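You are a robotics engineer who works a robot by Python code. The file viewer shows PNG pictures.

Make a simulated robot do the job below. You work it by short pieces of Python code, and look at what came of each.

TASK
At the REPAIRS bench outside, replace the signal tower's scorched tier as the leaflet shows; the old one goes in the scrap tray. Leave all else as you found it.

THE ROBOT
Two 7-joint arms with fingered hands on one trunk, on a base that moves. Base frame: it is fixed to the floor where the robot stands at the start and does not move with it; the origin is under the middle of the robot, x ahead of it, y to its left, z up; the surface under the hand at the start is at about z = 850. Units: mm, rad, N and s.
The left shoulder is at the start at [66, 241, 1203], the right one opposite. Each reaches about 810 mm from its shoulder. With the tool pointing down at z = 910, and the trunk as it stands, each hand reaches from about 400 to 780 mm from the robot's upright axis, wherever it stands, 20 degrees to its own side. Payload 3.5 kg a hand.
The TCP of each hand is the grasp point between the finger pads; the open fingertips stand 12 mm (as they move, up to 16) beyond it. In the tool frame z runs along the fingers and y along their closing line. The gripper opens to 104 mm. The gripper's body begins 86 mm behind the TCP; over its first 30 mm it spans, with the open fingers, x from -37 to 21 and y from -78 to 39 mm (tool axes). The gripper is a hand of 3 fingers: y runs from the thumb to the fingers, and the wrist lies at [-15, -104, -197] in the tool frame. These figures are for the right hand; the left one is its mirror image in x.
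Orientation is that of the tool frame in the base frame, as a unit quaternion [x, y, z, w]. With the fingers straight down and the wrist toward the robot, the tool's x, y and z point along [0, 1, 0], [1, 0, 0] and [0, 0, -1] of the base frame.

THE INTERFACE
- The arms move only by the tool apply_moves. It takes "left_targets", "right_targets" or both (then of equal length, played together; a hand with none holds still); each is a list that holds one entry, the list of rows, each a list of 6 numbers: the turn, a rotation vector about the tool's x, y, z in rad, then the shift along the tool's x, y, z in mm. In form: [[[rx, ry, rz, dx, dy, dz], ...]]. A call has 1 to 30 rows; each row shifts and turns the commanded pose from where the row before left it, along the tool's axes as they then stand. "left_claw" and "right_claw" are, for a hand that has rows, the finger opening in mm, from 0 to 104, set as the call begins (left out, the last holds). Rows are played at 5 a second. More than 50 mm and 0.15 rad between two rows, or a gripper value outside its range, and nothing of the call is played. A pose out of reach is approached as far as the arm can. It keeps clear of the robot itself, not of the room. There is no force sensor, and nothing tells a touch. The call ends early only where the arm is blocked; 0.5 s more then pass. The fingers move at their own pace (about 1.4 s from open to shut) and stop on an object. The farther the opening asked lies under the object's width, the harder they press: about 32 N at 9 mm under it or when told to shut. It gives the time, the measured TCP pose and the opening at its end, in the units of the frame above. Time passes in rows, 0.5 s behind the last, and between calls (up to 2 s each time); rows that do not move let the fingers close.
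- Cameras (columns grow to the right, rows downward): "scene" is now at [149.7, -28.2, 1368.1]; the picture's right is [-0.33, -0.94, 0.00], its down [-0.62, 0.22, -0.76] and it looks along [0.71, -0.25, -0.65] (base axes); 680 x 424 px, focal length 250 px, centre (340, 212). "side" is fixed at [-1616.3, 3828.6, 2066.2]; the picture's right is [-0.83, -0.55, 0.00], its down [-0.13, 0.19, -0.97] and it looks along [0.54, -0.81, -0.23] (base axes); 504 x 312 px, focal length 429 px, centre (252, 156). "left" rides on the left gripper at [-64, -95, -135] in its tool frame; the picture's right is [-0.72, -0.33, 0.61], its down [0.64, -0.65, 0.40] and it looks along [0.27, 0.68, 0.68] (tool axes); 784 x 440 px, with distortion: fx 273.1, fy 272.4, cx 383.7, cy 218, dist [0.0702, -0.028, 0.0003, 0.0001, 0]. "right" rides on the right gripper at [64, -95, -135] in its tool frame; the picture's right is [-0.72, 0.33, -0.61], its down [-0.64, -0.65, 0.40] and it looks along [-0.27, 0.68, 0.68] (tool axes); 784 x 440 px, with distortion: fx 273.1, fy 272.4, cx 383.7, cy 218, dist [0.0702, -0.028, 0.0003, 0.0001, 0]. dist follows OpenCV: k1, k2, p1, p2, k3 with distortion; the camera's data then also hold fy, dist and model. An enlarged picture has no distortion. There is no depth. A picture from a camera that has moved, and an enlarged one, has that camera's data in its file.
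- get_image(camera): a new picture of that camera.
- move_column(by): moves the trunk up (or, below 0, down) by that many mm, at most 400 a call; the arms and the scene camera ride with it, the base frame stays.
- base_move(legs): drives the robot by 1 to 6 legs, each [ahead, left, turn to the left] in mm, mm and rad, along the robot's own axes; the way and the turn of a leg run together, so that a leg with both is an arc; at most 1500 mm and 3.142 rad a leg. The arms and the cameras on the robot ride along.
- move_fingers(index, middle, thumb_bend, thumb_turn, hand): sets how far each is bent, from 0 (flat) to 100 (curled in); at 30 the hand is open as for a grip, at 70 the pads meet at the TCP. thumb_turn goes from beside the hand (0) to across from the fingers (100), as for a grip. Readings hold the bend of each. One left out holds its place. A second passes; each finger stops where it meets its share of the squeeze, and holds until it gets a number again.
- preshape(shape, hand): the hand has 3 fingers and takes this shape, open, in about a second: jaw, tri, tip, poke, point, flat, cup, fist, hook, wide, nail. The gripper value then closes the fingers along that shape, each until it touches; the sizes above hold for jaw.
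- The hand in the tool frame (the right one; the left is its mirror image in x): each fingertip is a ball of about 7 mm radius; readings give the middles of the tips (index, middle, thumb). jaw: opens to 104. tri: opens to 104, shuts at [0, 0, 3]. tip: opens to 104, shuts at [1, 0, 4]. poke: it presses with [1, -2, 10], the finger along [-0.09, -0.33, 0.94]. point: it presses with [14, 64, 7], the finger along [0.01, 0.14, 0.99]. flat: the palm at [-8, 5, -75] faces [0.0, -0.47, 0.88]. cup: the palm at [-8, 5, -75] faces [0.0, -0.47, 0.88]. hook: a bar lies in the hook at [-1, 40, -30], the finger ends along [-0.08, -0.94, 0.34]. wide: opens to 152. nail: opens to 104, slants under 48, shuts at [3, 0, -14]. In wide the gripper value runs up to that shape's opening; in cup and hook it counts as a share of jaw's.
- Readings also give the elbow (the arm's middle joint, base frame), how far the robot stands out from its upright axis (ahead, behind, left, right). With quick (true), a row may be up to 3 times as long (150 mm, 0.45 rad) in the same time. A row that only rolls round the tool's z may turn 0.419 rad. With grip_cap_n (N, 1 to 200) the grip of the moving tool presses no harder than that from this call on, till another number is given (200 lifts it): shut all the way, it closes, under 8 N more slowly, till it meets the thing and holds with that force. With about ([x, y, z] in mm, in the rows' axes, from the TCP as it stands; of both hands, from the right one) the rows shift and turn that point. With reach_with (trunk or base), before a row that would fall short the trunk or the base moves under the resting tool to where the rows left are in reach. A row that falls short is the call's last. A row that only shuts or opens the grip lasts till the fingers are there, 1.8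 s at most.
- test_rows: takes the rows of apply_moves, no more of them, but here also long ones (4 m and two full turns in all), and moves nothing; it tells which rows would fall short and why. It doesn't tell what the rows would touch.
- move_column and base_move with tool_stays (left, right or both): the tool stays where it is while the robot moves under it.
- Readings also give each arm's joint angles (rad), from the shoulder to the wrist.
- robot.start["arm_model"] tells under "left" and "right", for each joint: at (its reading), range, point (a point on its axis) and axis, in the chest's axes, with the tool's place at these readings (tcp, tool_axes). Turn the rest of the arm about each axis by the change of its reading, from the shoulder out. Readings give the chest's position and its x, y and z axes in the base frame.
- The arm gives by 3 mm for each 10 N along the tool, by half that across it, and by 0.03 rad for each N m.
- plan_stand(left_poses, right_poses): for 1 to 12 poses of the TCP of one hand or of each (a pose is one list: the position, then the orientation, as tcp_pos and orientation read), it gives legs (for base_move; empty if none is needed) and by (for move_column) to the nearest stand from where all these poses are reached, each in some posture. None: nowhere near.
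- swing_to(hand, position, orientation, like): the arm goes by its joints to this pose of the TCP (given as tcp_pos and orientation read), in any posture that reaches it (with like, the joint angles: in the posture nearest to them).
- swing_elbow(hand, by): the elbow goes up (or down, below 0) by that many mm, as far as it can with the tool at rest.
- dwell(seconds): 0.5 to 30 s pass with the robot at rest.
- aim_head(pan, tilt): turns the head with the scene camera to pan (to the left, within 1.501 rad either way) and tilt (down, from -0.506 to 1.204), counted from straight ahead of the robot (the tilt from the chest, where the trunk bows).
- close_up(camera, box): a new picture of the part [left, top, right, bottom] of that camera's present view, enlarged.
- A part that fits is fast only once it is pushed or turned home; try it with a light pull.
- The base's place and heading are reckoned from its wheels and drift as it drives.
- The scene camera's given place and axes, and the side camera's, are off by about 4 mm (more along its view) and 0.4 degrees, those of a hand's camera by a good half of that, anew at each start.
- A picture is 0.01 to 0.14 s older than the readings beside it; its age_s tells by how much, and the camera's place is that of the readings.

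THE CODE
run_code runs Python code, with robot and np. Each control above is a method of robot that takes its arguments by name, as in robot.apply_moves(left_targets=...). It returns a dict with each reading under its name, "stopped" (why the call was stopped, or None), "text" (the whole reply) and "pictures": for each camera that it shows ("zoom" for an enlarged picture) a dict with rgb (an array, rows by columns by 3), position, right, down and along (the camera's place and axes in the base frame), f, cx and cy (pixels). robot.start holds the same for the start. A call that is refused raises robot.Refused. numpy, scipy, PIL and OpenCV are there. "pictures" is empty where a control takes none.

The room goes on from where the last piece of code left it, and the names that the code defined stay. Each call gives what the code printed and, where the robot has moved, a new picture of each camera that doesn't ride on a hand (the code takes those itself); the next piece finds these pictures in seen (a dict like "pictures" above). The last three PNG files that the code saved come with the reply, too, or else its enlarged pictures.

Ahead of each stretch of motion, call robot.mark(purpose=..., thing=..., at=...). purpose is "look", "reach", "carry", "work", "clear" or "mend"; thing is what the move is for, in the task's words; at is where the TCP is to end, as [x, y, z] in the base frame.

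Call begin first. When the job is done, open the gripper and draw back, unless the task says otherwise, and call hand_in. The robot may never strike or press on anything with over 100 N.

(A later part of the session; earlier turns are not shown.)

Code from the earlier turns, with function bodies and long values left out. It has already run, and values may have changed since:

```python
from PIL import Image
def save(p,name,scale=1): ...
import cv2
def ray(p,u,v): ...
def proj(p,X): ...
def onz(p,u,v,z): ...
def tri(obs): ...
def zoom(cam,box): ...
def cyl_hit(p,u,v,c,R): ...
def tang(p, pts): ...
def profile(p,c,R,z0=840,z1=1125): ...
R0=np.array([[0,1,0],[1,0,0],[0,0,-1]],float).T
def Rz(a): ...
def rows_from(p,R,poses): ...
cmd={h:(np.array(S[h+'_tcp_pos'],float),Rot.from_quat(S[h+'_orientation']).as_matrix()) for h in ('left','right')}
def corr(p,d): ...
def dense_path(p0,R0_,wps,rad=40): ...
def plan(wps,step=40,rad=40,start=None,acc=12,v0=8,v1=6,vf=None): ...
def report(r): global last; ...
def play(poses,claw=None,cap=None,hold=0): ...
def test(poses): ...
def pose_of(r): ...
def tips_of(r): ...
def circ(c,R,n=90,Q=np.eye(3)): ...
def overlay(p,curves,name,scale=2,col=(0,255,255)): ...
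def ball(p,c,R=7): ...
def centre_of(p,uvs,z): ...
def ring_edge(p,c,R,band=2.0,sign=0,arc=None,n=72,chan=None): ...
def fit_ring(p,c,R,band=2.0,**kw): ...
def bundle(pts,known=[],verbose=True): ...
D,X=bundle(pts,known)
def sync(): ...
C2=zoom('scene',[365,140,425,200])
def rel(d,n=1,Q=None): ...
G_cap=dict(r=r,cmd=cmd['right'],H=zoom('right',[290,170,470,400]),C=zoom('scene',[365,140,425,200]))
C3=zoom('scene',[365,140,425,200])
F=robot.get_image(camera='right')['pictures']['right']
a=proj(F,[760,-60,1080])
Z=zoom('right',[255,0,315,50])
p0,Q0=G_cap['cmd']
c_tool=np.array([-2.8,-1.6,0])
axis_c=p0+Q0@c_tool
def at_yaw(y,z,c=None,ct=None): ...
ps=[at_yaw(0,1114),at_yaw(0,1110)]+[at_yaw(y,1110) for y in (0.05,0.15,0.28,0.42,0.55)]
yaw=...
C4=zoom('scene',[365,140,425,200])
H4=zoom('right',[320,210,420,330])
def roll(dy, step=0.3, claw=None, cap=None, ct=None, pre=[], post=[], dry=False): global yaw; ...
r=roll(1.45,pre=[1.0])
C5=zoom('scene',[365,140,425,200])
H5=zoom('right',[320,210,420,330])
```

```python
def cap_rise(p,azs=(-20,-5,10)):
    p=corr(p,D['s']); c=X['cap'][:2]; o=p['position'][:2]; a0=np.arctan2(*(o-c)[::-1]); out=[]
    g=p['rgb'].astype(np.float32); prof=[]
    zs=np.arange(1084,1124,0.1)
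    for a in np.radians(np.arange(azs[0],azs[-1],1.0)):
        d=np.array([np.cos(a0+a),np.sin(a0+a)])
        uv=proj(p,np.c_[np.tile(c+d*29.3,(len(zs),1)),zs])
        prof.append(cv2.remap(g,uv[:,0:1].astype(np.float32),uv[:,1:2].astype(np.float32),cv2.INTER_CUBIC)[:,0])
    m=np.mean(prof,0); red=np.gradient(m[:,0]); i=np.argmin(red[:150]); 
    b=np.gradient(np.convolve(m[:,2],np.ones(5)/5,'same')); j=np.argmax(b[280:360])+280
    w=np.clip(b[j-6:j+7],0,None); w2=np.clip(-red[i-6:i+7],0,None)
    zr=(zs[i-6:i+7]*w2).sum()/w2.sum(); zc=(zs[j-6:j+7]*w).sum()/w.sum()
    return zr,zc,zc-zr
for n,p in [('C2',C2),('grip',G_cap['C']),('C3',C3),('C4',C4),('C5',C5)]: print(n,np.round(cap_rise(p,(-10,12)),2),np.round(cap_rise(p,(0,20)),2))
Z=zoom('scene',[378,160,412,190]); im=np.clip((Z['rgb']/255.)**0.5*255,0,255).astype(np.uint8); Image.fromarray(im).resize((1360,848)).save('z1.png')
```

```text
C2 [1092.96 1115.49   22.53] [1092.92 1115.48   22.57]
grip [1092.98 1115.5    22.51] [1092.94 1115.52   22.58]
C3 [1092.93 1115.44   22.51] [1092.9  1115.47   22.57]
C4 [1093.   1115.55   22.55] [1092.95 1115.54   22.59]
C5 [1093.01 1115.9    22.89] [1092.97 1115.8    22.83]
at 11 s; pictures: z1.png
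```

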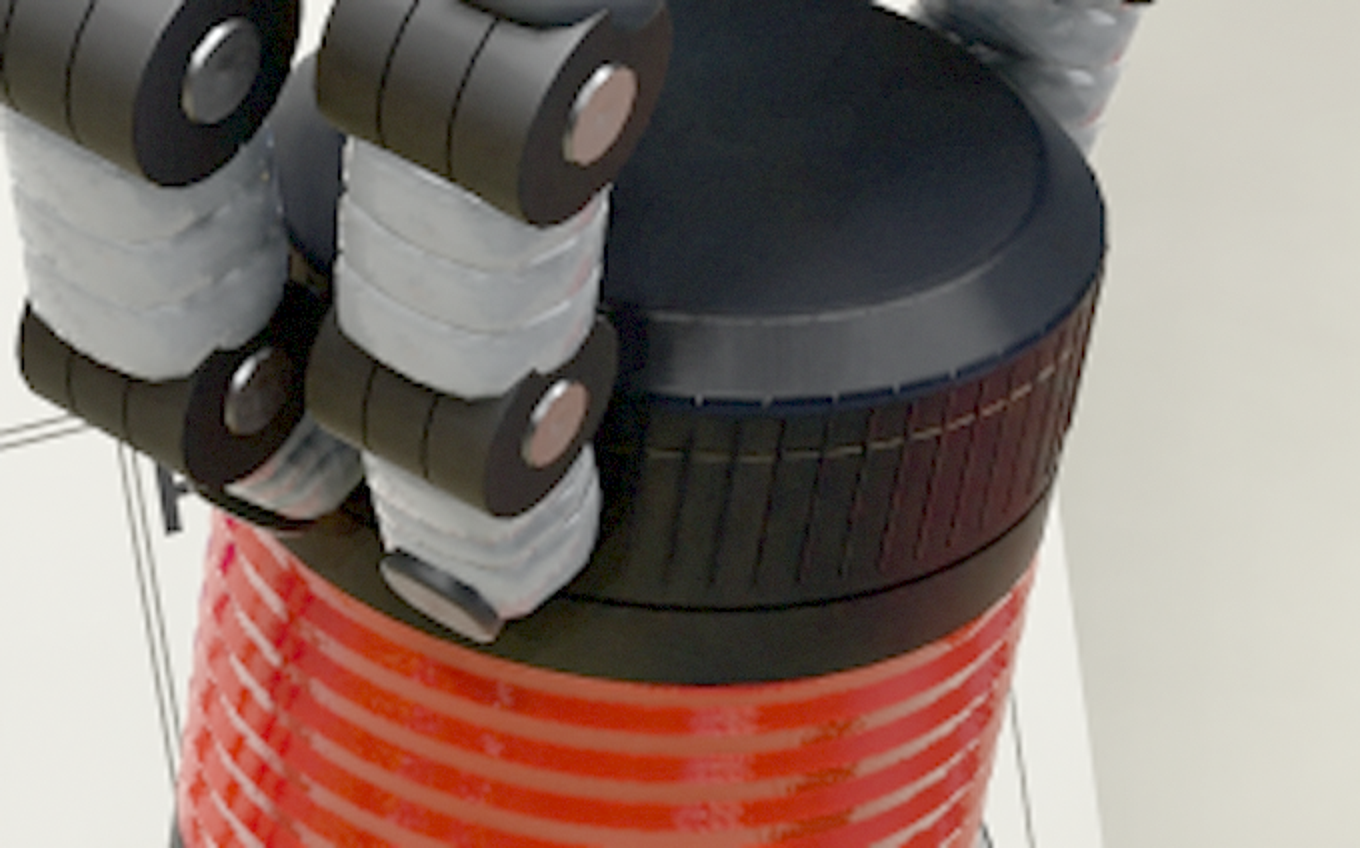

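```python
roll(-3.2,step=0.38,pre=[0],dry=True)
robot.mark(purpose='reach',thing='tower cap',at=list(at_yaw(-1.2,1110.5)[0]))
r=roll(-3.2,step=0.38,claw=76,pre=[0],post=[-0.5])
C6=zoom('scene',[365,140,425,200]); print(np.round(cap_rise(C6,(-10,12)),2)); save(C6,'z1.png',2)
H6=zoom('right',[320,210,420,330]); save(H6,'z2.png',2)
roll(3.2,step=0.35,pre=[0,2.5],dry=True)
```

```text
every row is in reach
t 15.3 stop None tcp [ 524.3 -269.3 1111.6] err [1.211 1.277 1.1  ] roterr(base) [ 0.002 -0.002 -0.005] w 77.3
  tips [[5.4, 44.7, 4.2], [-11.4, 45.3, 4.0], [0.3, -46.5, 2.9]] bend [41.0, 41.0, 40.0, 99.0] q [-0.822, 2.56, 1.054, 1.703, 1.527, -1.74, 2.15] elbow [291.8, -387.1, 1346.9] base [-3.7, 2.0, -0.002] chest [45.1, 0.6, 1206.8]
yaw -1.2000000000000002 ["right joints allow a turn about the tool's z of: [0.175, -3.316]"]
[1093.1 1115.9   22.8]
every row is in reach
at 15 s; pictures: scene, side, z1.png, z2.png
```

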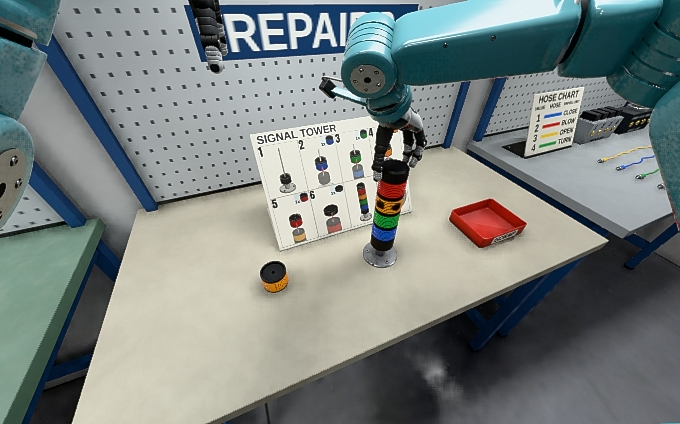

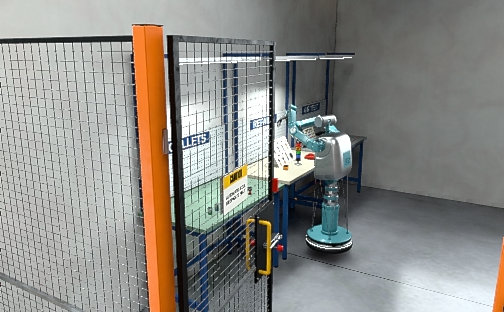

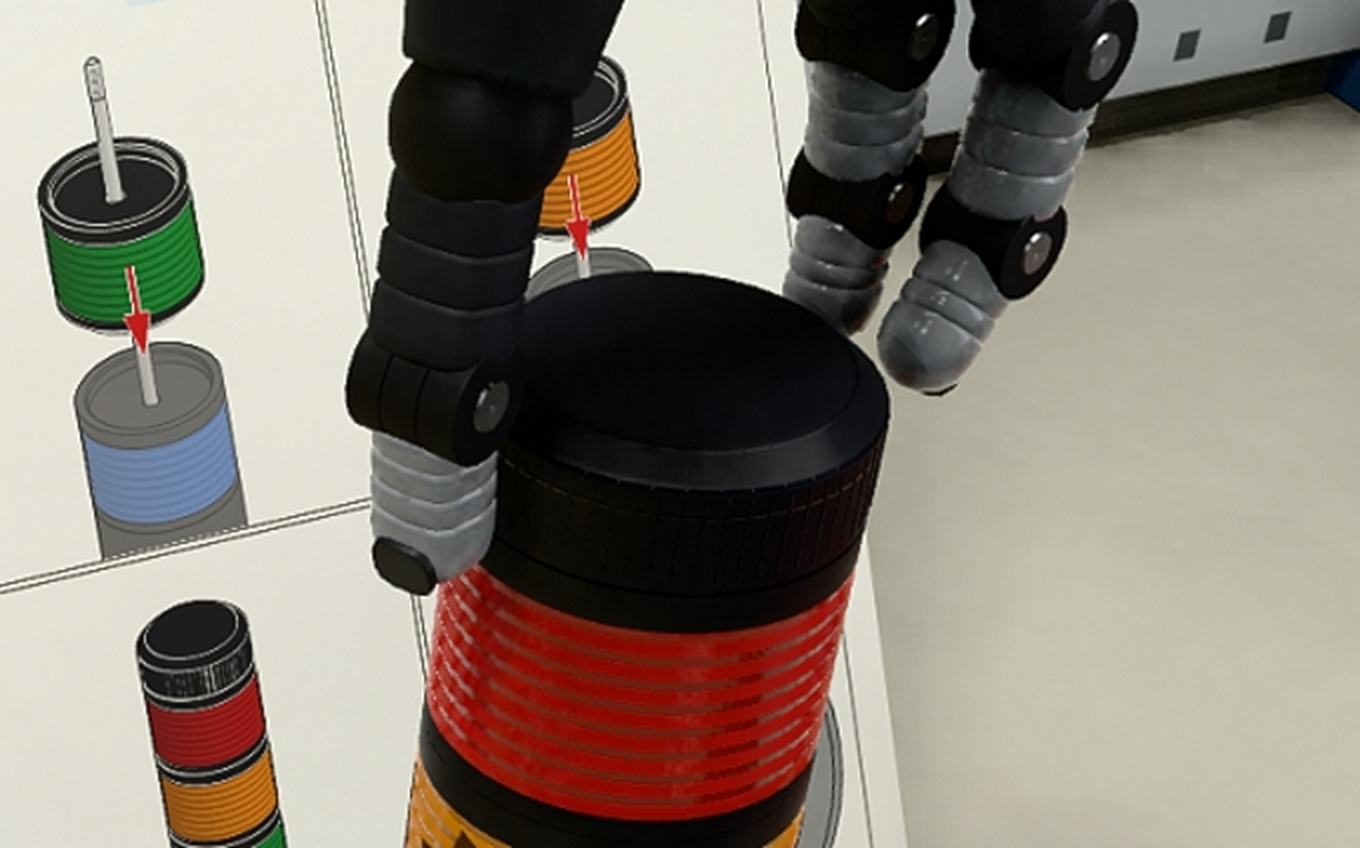

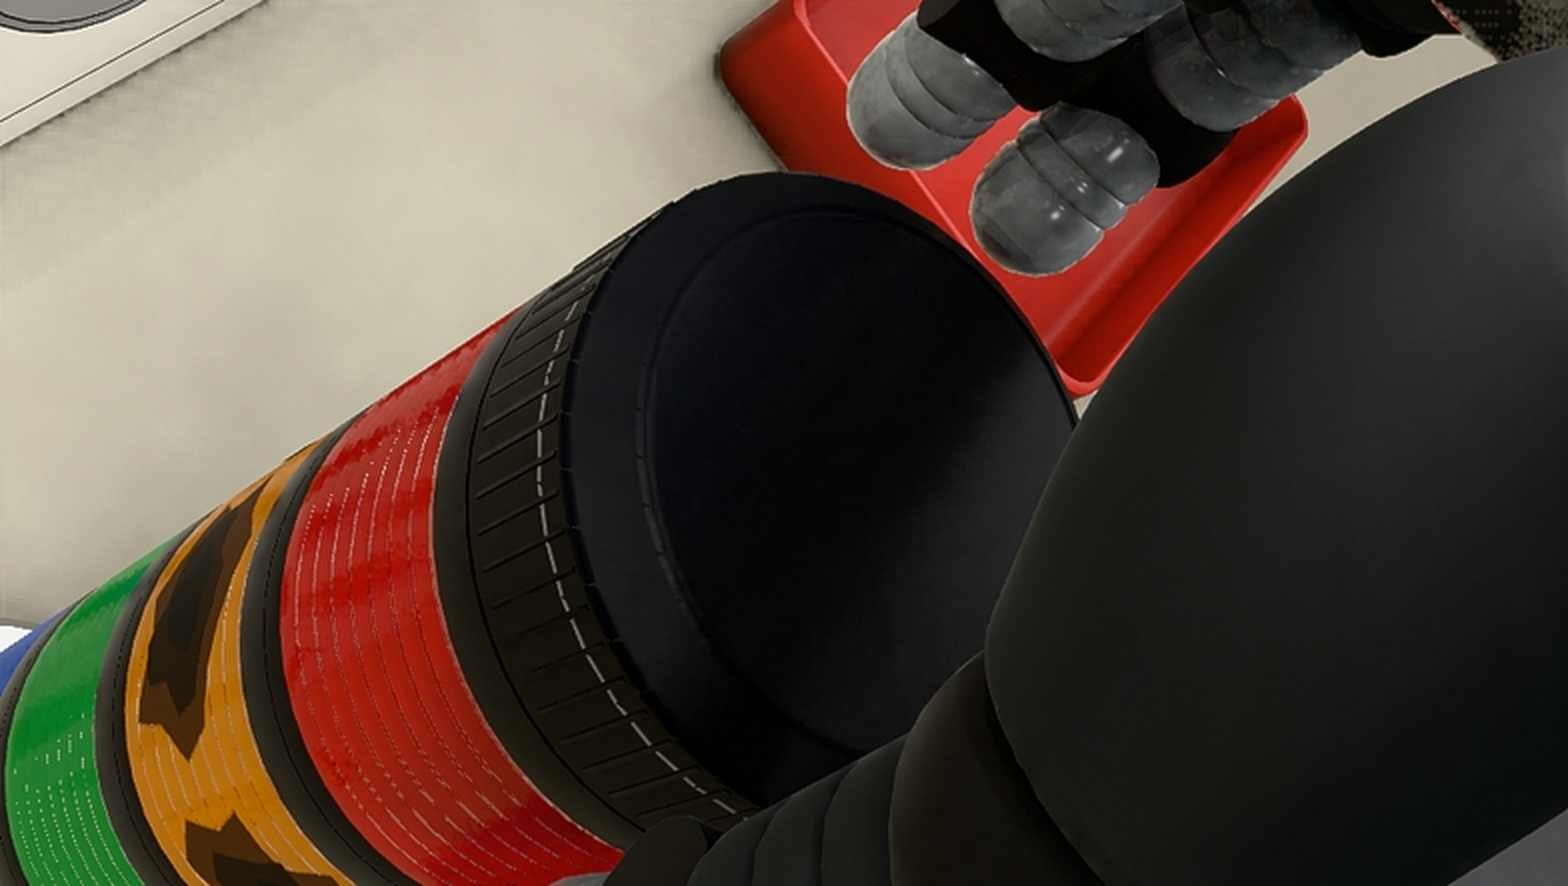

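```python
robot.mark(purpose='work',thing='tower cap',at=list(at_yaw(2.0,1113.5)[0]))
r=roll(3.2,step=0.35,claw=0,cap=20,pre=[0,3.0])
C7=zoom('scene',[365,140,425,200]); print(np.round(cap_rise(C7,(0,20)),2)); save(C7,'z1.png',2)
H7=zoom('right',[320,210,420,330]); save(H7,'z2.png',2)
```

```text
t 19.6 stop None tcp [ 519.1 -269.4 1112. ] err [ 2.412  0.41  -1.5  ] roterr(base) [ 0.008 -0.    -0.004] w 46.2
  tips [[5.7, 29.3, 3.5], [-11.6, 29.5, 3.5], [0.8, -33.9, 3.3]] bend [53.0, 52.0, 52.0, 100.0] q [-1.107, 2.44, 1.306, 1.025, 2.466, -1.719, -1.614] elbow [302.3, -411.6, 1275.8] base [-3.7, 2.0, -0.002] chest [46.6, 0.2, 1203.7]
yaw 2.0 ["right joints allow a turn about the tool's z of: [3.316, -0.175]"]
[1093.01 1116.33   23.32]
at 20 s; pictures: scene, side, z1.png, z2.png
```

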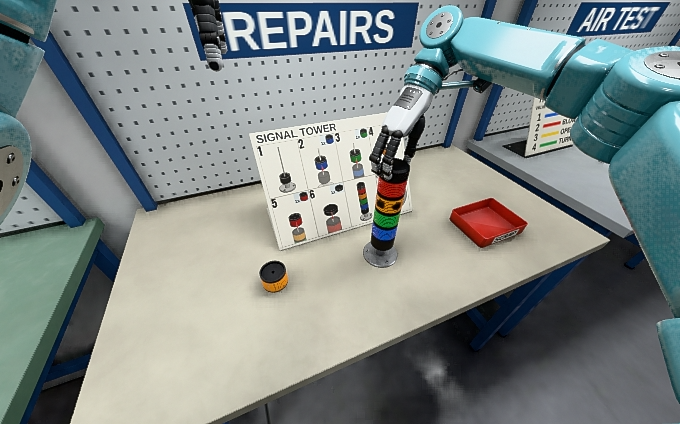

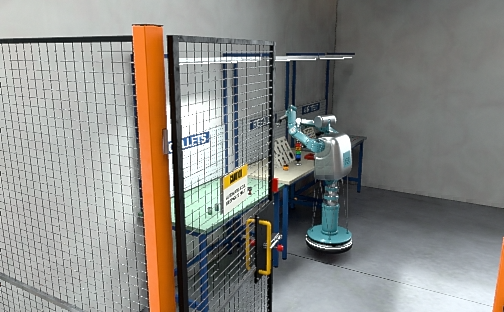

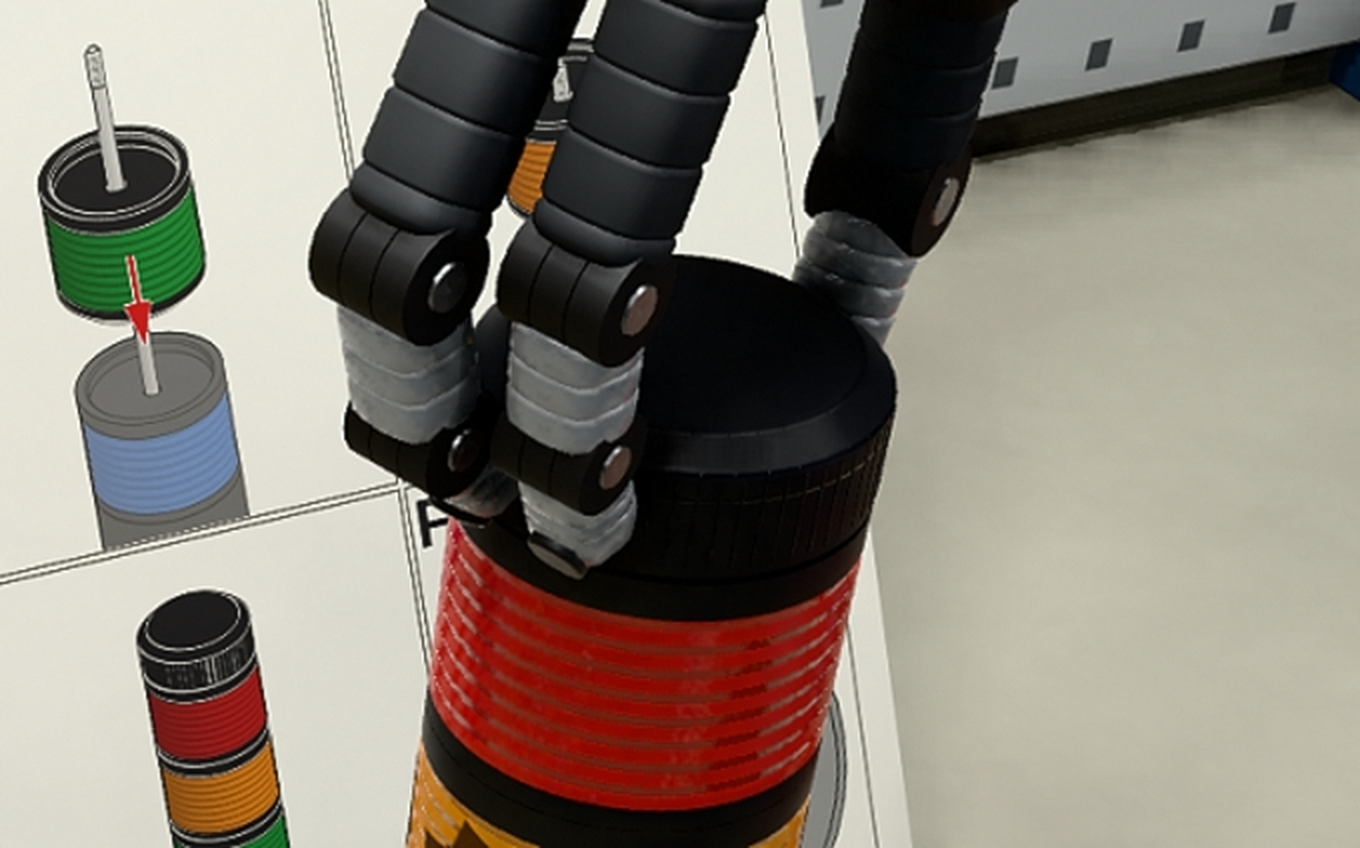

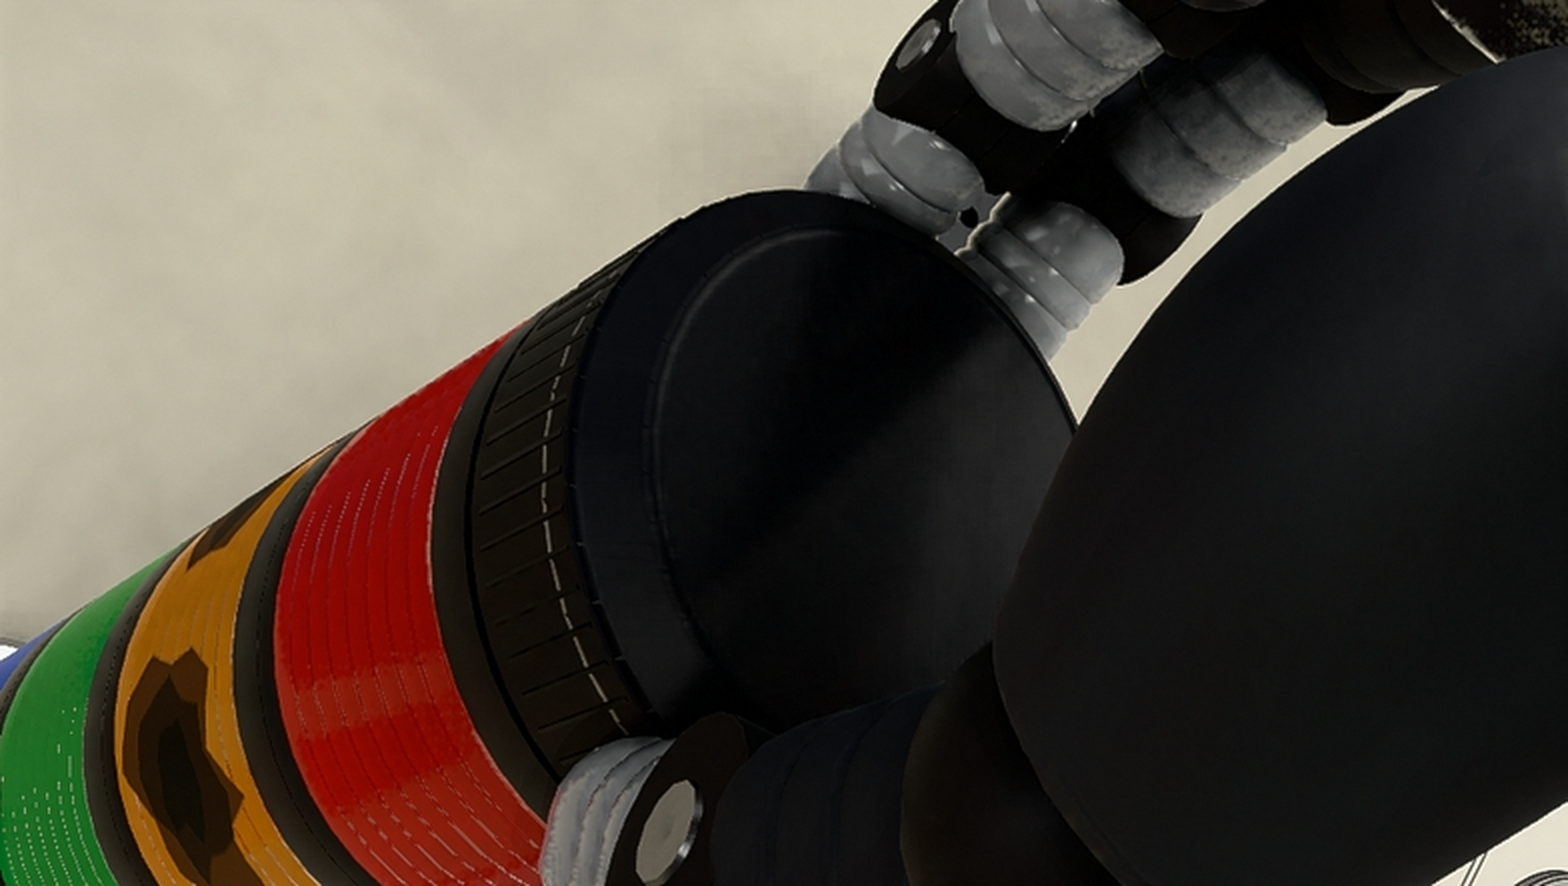

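```python
def roll_ok(dy,step,pre=[],post=[]):
    n=max(1,int(np.ceil(abs(dy)/step)))+1
    w=np.ones(n); w[0]=w[-1]=0.5; w=w/w.sum()*dy
    rows=[[0,0,0,0,0,-float(d)] for d in pre]+[[0,0,-float(a),0,0,0] for a in w]+[[0,0,0,0,0,-float(d)] for d in post]
    t=robot.test_rows(right_targets=[rows],about=list(map(float,c_tool)))['text']
    if not t.startswith('every'): print(t)
    return t.startswith('every')
total=5.2
def unscrew_stroke():
    global total
    dy=-1.2-yaw
    while not roll_ok(dy,0.38,[0],[-2.5]): dy+=0.1
    robot.mark(purpose='reach',thing='tower cap',at=list(at_yaw(yaw+dy,cmd['right'][0][2]-2.5)[0]))
    r=roll(dy,step=0.38,claw=76,pre=[0],post=[-2.5])
    if r['stopped']: return None
    dy=2.0-yaw
    while not roll_ok(dy,0.35,[0,3.0]): dy-=0.1
    robot.mark(purpose='work',thing='tower cap',at=list(at_yaw(yaw+dy,cmd['right'][0][2]+3)[0]))
    r=roll(dy,step=0.35,claw=0,cap=20,pre=[0,3.0]); total+=dy
    if r['stopped']: return None
    C=zoom('scene',[365,140,425,200]); rise=cap_rise(C,(0,20))[2]-22.56; save(C,'z1.png',2)
    print('total',total,'rise',rise,'expected',total/2/np.pi)
    return rise-total/2/np.pi
for i in range(3):
    e=unscrew_stroke()
    if e is None or abs(e)>0.5: break
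H7=zoom('right',[320,210,420,330]); save(H7,'z2.png',2)
```

```text
t 23.5 stop None tcp [ 523.7 -269.4 1111.7] err [0.611 1.177 0.7  ] roterr(base) [-0.002 -0.    -0.007] w 76.3
  tips [[6.8, 44.6, 4.4], [-10.4, 45.6, 4.5], [-0.4, -45.9, 3.2]] bend [40.0, 41.0, 41.0, 99.0] q [-0.815, 2.564, 1.047, 1.705, 1.531, -1.74, 2.15] elbow [288.9, -385.0, 1347.5] base [-3.7, 2.0, -0.002] chest [45.5, -0.1, 1207.5]
yaw -1.2000000000000002 ["right joints allow a turn about the tool's z of: [0.175, -3.316]"]
t 27.4 stop None tcp [ 518.4 -269.2 1113.8] err [ 1.712  0.61  -0.2  ] roterr(base) [ 0.013 -0.001 -0.004] w 46.0
  tips [[6.2, 30.2, 4.3], [-11.7, 29.6, 4.5], [0.1, -34.2, 2.8]] bend [52.0, 52.0, 52.0, 100.0] q [-1.11, 2.443, 1.293, 1.016, 2.475, -1.714, -1.627] elbow [302.9, -414.5, 1279.5] base [-3.7, 2.0, -0.002] chest [45.6, -0.6, 1206.2]
yaw 2.0 ["right joints allow a turn about the tool's z of: [3.316, -0.175]"]
total 8.4 rise 1.2913875524986373 expected 1.336901521971921
t 31.1 stop None tcp [ 524.3 -268.6 1111.8] err [1.211 1.977 0.3  ] roterr(base) [ 0.001 -0.004 -0.007] w 76.2
  tips [[5.8, 45.1, 4.3], [-10.5, 44.6, 3.3], [-0.3, -46.0, 2.6]] bend [41.0, 41.0, 41.0, 99.0] q [-0.81, 2.562, 1.049, 1.705, 1.534, -1.74, 2.15] elbow [286.7, -382.2, 1347.9] base [-3.7, 2.0, -0.002] chest [46.3, -0.2, 1204.2]
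yaw -1.2000000000000002 ["right joints allow a turn about the tool's z of: [0.175, -3.316]"]
t 35.0 stop None tcp [ 519.6 -269.2 1112.6] err [ 2.912  0.61  -1.9  ] roterr(base) [ 0.017 -0.003 -0.01 ] w 45.8
  tips [[7.5, 29.7, 3.9], [-11.2, 30.7, 3.9], [0.2, -34.6, 2.5]] bend [52.0, 52.0, 52.0, 100.0] q [-1.119, 2.438, 1.311, 1.021, 2.464, -1.71, -1.62] elbow [303.9, -414.2, 1277.3] base [-3.7, 2.0, -0.002] chest [46.2, -0.8, 1208.2]
yaw 2.0 ["right joints allow a turn about the tool's z of: [3.316, -0.175]"]
total 11.600000000000001 rise 1.8202123568368656 expected 1.846197339865986
t 38.9 stop None tcp [ 523.5 -268.9 1114.7] err [0.411 1.677 2.7  ] roterr(base) [ 0.007 -0.003 -0.009] w 78.3
  tips [[6.2, 44.6, 4.7], [-11.3, 45.1, 4.2], [-0.4, -46.0, 2.8]] bend [40.0, 41.0, 40.0, 99.0] q [-0.813, 2.559, 1.056, 1.705, 1.536, -1.745, 2.15] elbow [288.7, -386.4, 1348.4] base [-3.7, 2.0, -0.002] chest [46.6, 1.3, 1205.1]
yaw -1.2000000000000002 ["right joints allow a turn about the tool's z of: [0.175, -3.316]"]
t 43.0 stop None tcp [ 521.4 -269.3 1115.3] err [4.712 0.51  0.3  ] roterr(base) [ 0.008 -0.009 -0.006] w 47.7
  tips [[5.5, 31.6, 4.1], [-11.2, 32.2, 3.0], [-0.5, -32.8, 3.3]] bend [51.0, 51.0, 55.0, 100.0] q [-1.107, 2.443, 1.299, 1.016, 2.468, -1.714, -1.623] elbow [304.7, -412.0, 1283.5] base [-3.7, 2.0, -0.002] chest [46.7, -0.5, 1206.0]
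yaw 2.0 ["right joints allow a turn about the tool's z of: [3.316, -0.175]"]
total 14.8 rise 2.2693039231002707 expected 2.3554931577600513
at 43 s; pictures: scene, side, z1.png, z2.png
```

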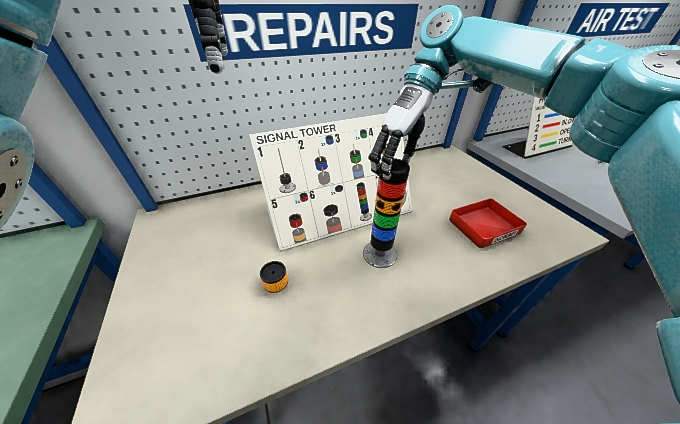

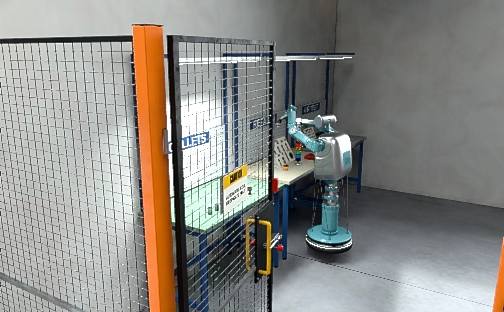

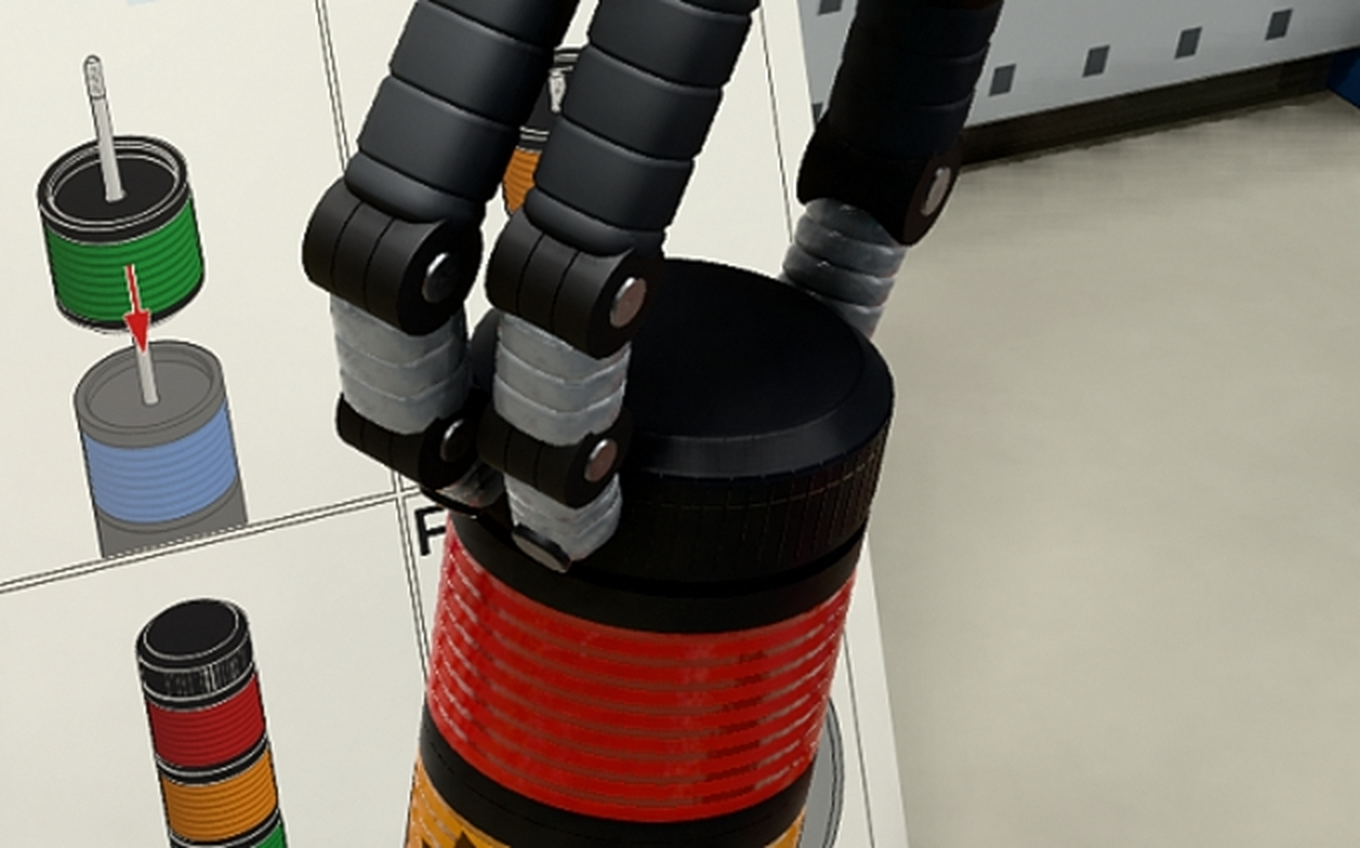

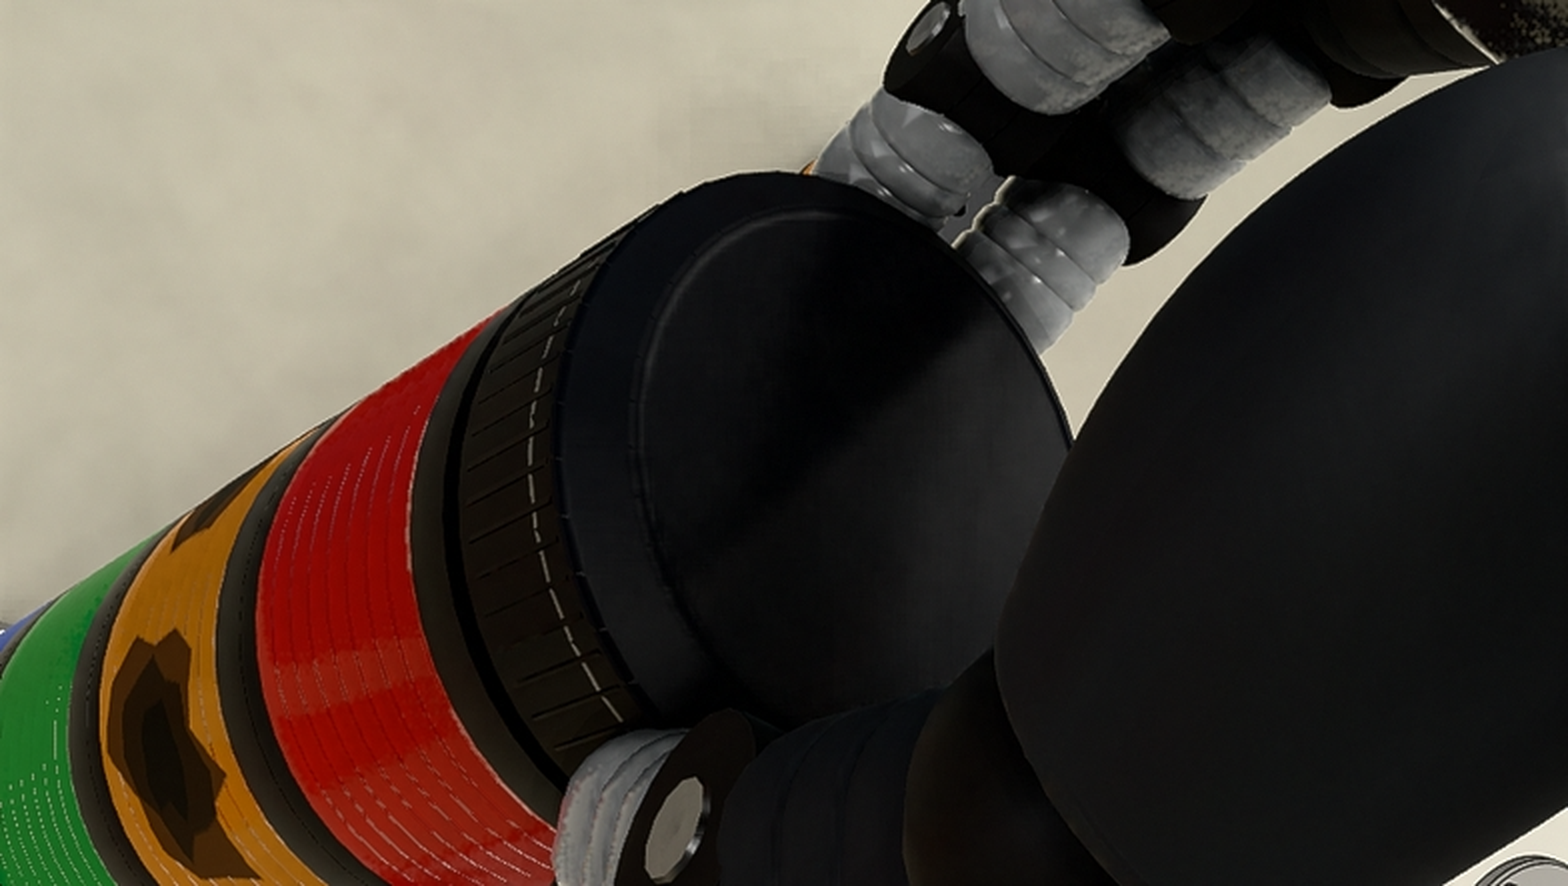

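```python
def cap_rise(p,azs=(0,20),lo=1112,hi=1130):
    p=corr(p,D['s']); c=X['cap'][:2]; o=p['position'][:2]; a0=np.arctan2(*(o-c)[::-1])
    g=p['rgb'].astype(np.float32); prof=[]
    zs=np.arange(1084,1140,0.1)
    for a in np.radians(np.arange(azs[0],azs[-1],1.0)):
        d=np.array([np.cos(a0+a),np.sin(a0+a)])
        uv=proj(p,np.c_[np.tile(c+d*29.3,(len(zs),1)),zs])
        prof.append(cv2.remap(g,uv[:,0:1].astype(np.float32),uv[:,1:2].astype(np.float32),cv2.INTER_CUBIC)[:,0])
    m=np.mean(prof,0); red=np.gradient(m[:,0]); i=np.argmin(red[:150]); 
    a,b_=int((lo-1084)*10),int((hi-1084)*10)
    b=np.gradient(np.convolve(m[:,2],np.ones(5)/5,'same')); j=np.argmax(b[a:b_])+a
    w=np.clip(b[j-6:j+7],0,None); w2=np.clip(-red[i-6:i+7],0,None)
    zr=(zs[i-6:i+7]*w2).sum()/w2.sum(); zc=(zs[j-6:j+7]*w).sum()/w.sum()
    return zr,zc,zc-zr
print(cap_rise(C7),cap_rise(zoom('scene',[365,140,425,200])))
for i in range(2):
    e=unscrew_stroke()
    if e is None or abs(e)>0.4: break
H7=zoom('right',[320,210,420,330]); save(H7,'z2.png',2)
```

```text
(np.float64(1093.0056931654185), np.float64(1116.3298910886788), np.float64(23.32419792326027)) (np.float64(1093.040172747658), np.float64(1117.8623532622562), np.float64(24.82218051459813))
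t 46.9 stop None tcp [ 524.4 -267.4 1113.5] err [1.311 3.177 1.   ] roterr(base) [ 0.001 -0.006 -0.007] w 76.2
  tips [[5.6, 44.6, 4.6], [-11.0, 45.4, 3.3], [-0.2, -45.5, 3.1]] bend [41.0, 41.0, 41.0, 99.0] q [-0.806, 2.562, 1.051, 1.703, 1.536, -1.742, 2.149] elbow [289.0, -384.1, 1350.3] base [-3.7, 2.0, -0.002] chest [46.7, 0.8, 1203.2]
yaw -1.2000000000000002 ["right joints allow a turn about the tool's z of: [0.175, -3.316]"]
t 51.0 stop None tcp [ 521.1 -269.2 1114.9] err [ 4.412  0.61  -0.6  ] roterr(base) [ 0.015 -0.001 -0.006] w 46.6
  tips [[5.8, 30.5, 3.4], [-11.5, 31.7, 4.6], [0.6, -33.8, 3.5]] bend [52.0, 52.0, 52.0, 100.0] q [-1.107, 2.445, 1.299, 1.011, 2.475, -1.719, -1.623] elbow [303.3, -413.1, 1279.1] base [-3.7, 2.0, -0.002] chest [46.6, 0.1, 1205.8]
yaw 2.0 ["right joints allow a turn about the tool's z of: [3.316, -0.175]"]
total 18.0 rise 2.7900305898794535 expected 2.864788975654116
t 54.9 stop None tcp [ 523.2 -268.9 1114.3] err [0.111 1.677 1.3  ] roterr(base) [ 0.003 -0.004 -0.005] w 74.6
  tips [[6.4, 45.1, 4.0], [-11.1, 45.5, 3.8], [0.0, -45.6, 2.8]] bend [41.0, 41.0, 42.0, 99.0] q [-0.82, 2.562, 1.059, 1.702, 1.529, -1.747, 2.15] elbow [289.6, -386.2, 1348.5] base [-3.7, 2.0, -0.002] chest [45.6, -0.7, 1206.8]
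yaw -1.2000000000000002 ["right joints allow a turn about the tool's z of: [0.175, -3.316]"]
t 59.0 stop None tcp [ 521.5 -270.  1114.9] err [ 4.812 -0.19  -1.1  ] roterr(base) [ 0.01 -0.01 -0.01] w 47.0
  tips [[5.8, 31.5, 4.5], [-11.4, 30.9, 4.6], [-0.2, -35.0, 2.6]] bend [52.0, 52.0, 55.0, 100.0] q [-1.103, 2.438, 1.314, 1.023, 2.461, -1.717, -1.611] elbow [303.0, -419.1, 1275.9] base [-3.7, 2.0, -0.002] chest [47.3, -1.4, 1204.5]
yaw 2.0 ["right joints allow a turn about the tool's z of: [3.316, -0.175]"]
total 21.2 rise 3.304788301846603 expected 3.3740847935481812
at 59 s; pictures: scene, side, z1.png, z2.png
```

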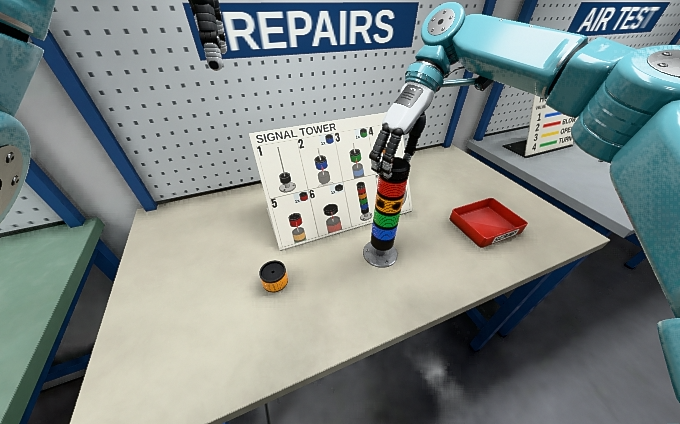

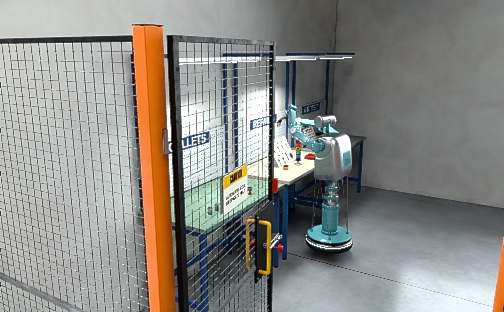

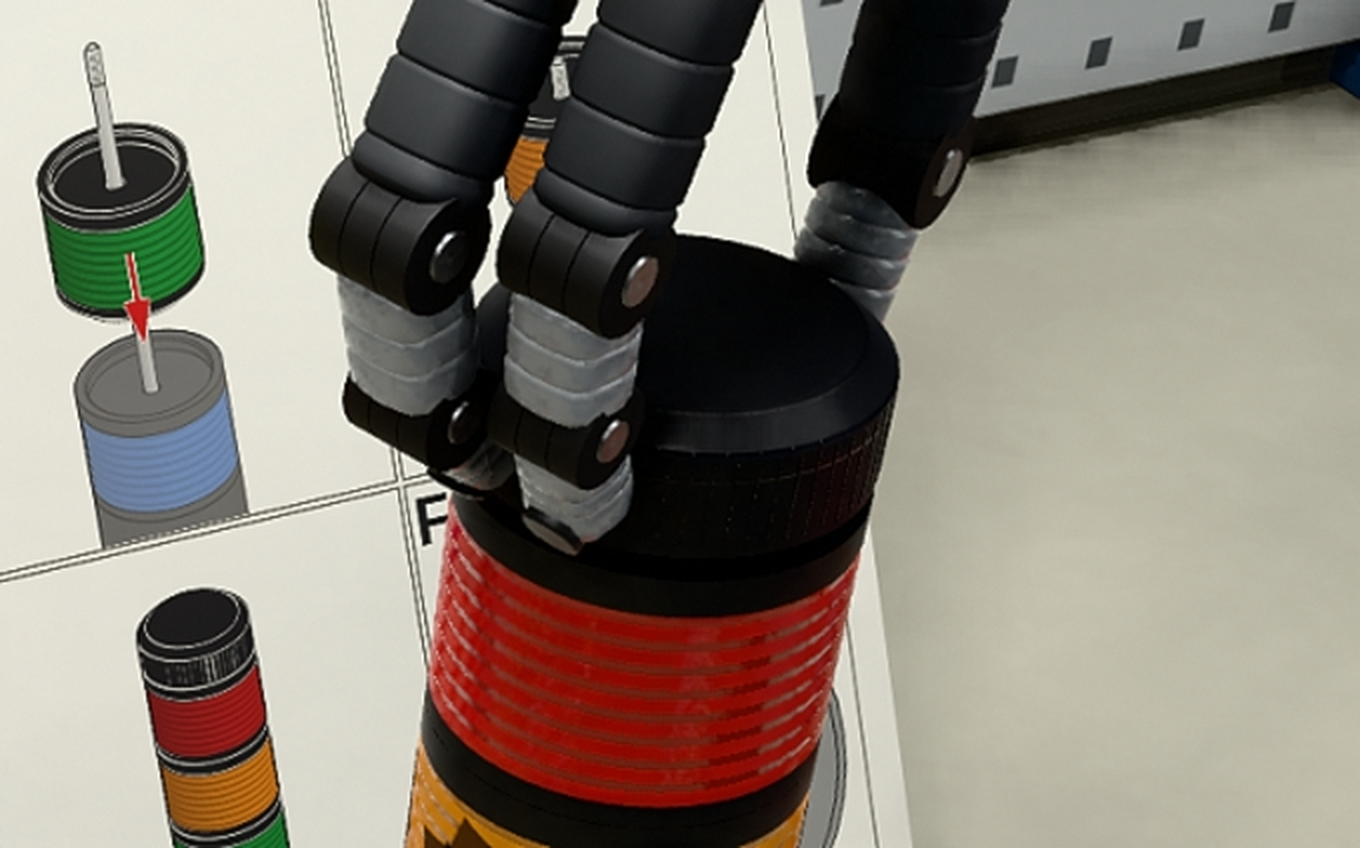

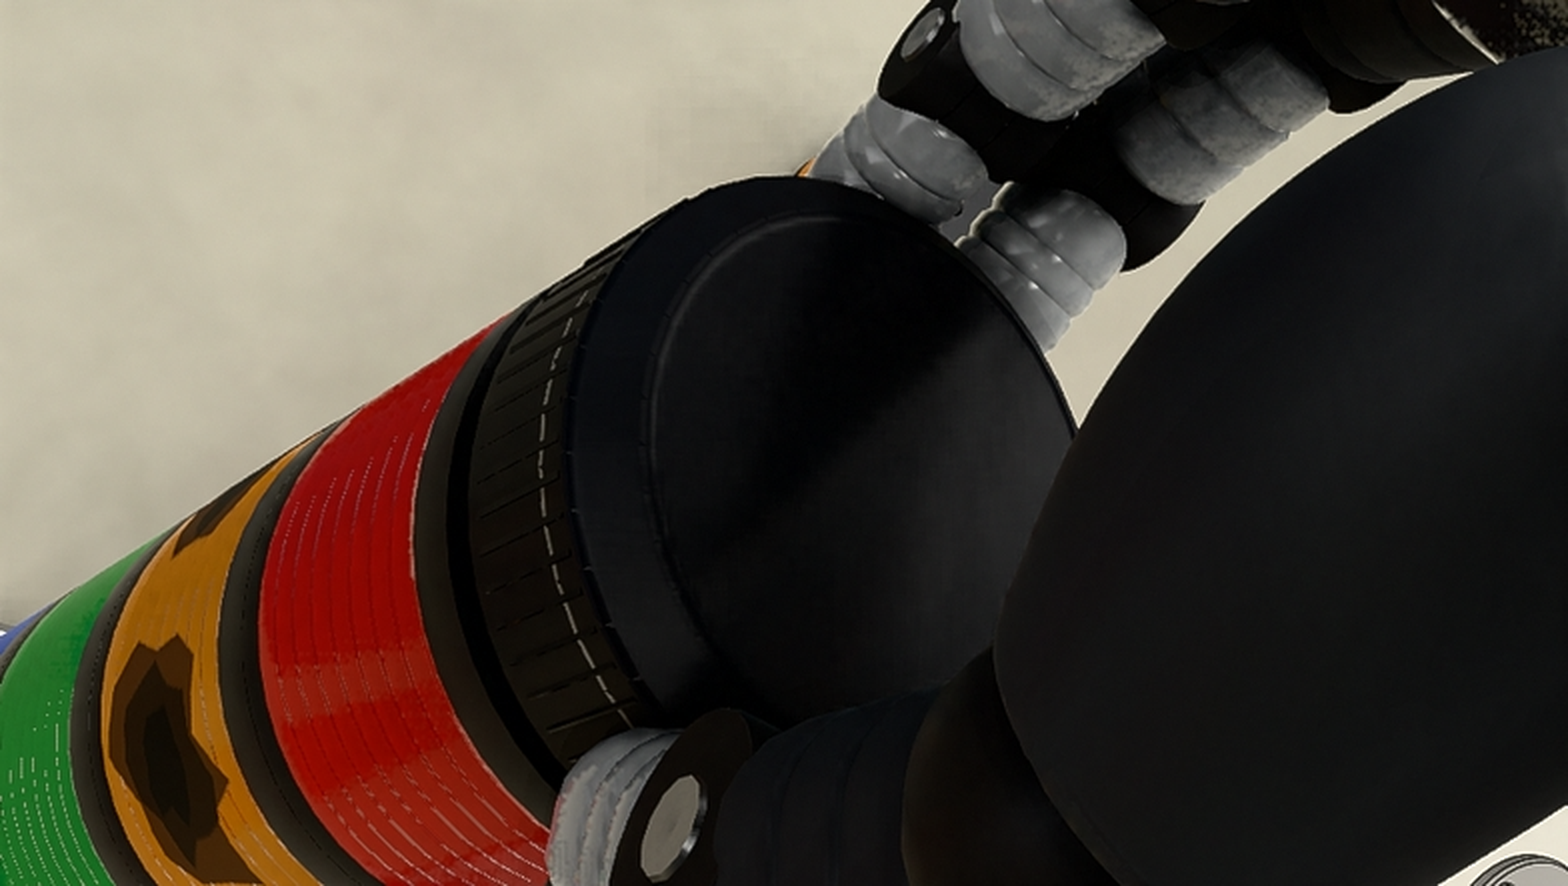

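```python
for i in range(4):
    e=unscrew_stroke()
    if e is None or abs(e+0.07)>0.25: break
H7=zoom('right',[320,210,420,330]); save(H7,'z2.png',2)
```

```text
t 62.9 stop None tcp [ 523.5 -268.8 1114.8] err [0.411 1.777 1.3  ] roterr(base) [ 0.005 -0.003 -0.005] w 76.2
  tips [[6.5, 45.2, 3.8], [-11.1, 44.8, 4.6], [-0.2, -46.2, 3.3]] bend [41.0, 41.0, 41.0, 99.0] q [-0.815, 2.56, 1.054, 1.702, 1.532, -1.744, 2.145] elbow [289.7, -384.7, 1348.6] base [-3.7, 2.0, -0.002] chest [46.8, -0.4, 1206.4]
yaw -1.2000000000000002 ["right joints allow a turn about the tool's z of: [0.175, -3.316]"]
t 67.0 stop None tcp [ 521.  -268.  1116.8] err [4.312 1.81  0.3  ] roterr(base) [ 0.008 -0.011 -0.012] w 45.8
  tips [[6.5, 30.4, 4.7], [-10.5, 30.1, 4.2], [1.2, -34.4, 3.3]] bend [52.0, 52.0, 54.0, 100.0] q [-1.1, 2.438, 1.295, 1.028, 2.471, -1.703, -1.616] elbow [302.8, -415.2, 1281.2] base [-3.7, 2.0, -0.002] chest [47.0, -2.4, 1206.5]
yaw 2.0 ["right joints allow a turn about the tool's z of: [3.316, -0.175]"]
total 24.4 rise 3.7841023964701357 expected 3.883380611442246
t 70.7 stop None tcp [ 526.7 -269.  1116.1] err [3.611 1.577 2.1  ] roterr(base) [ 0.005 -0.005 -0.011] w 78.4
  tips [[5.5, 45.1, 4.2], [-10.9, 44.8, 4.2], [-0.3, -46.3, 3.5]] bend [41.0, 41.0, 39.0, 99.0] q [-0.81, 2.562, 1.059, 1.696, 1.534, -1.749, 2.147] elbow [288.9, -387.8, 1351.3] base [-3.7, 2.0, -0.002] chest [46.0, -1.6, 1205.3]
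yaw -1.2000000000000002 ["right joints allow a turn about the tool's z of: [0.175, -3.316]"]
t 75.0 stop None tcp [ 518.3 -268.3 1118. ] err [1.612 1.51  1.   ] roterr(base) [ 0.006  0.001 -0.006] w 45.9
  tips [[6.9, 28.4, 2.6], [-10.9, 29.0, 4.3], [2.2, -35.1, 2.9]] bend [54.0, 53.0, 55.0, 99.0] q [-1.091, 2.445, 1.295, 1.021, 2.478, -1.726, -1.609] elbow [304.2, -413.0, 1281.6] base [-3.7, 2.0, -0.002] chest [47.5, 0.6, 1202.5]
yaw 2.0 ["right joints allow a turn about the tool's z of: [3.316, -0.175]"]
total 27.599999999999998 rise 5.959356615225889 expected 4.392676429336311
at 75 s; pictures: scene, side, z1.png, z2.png
```

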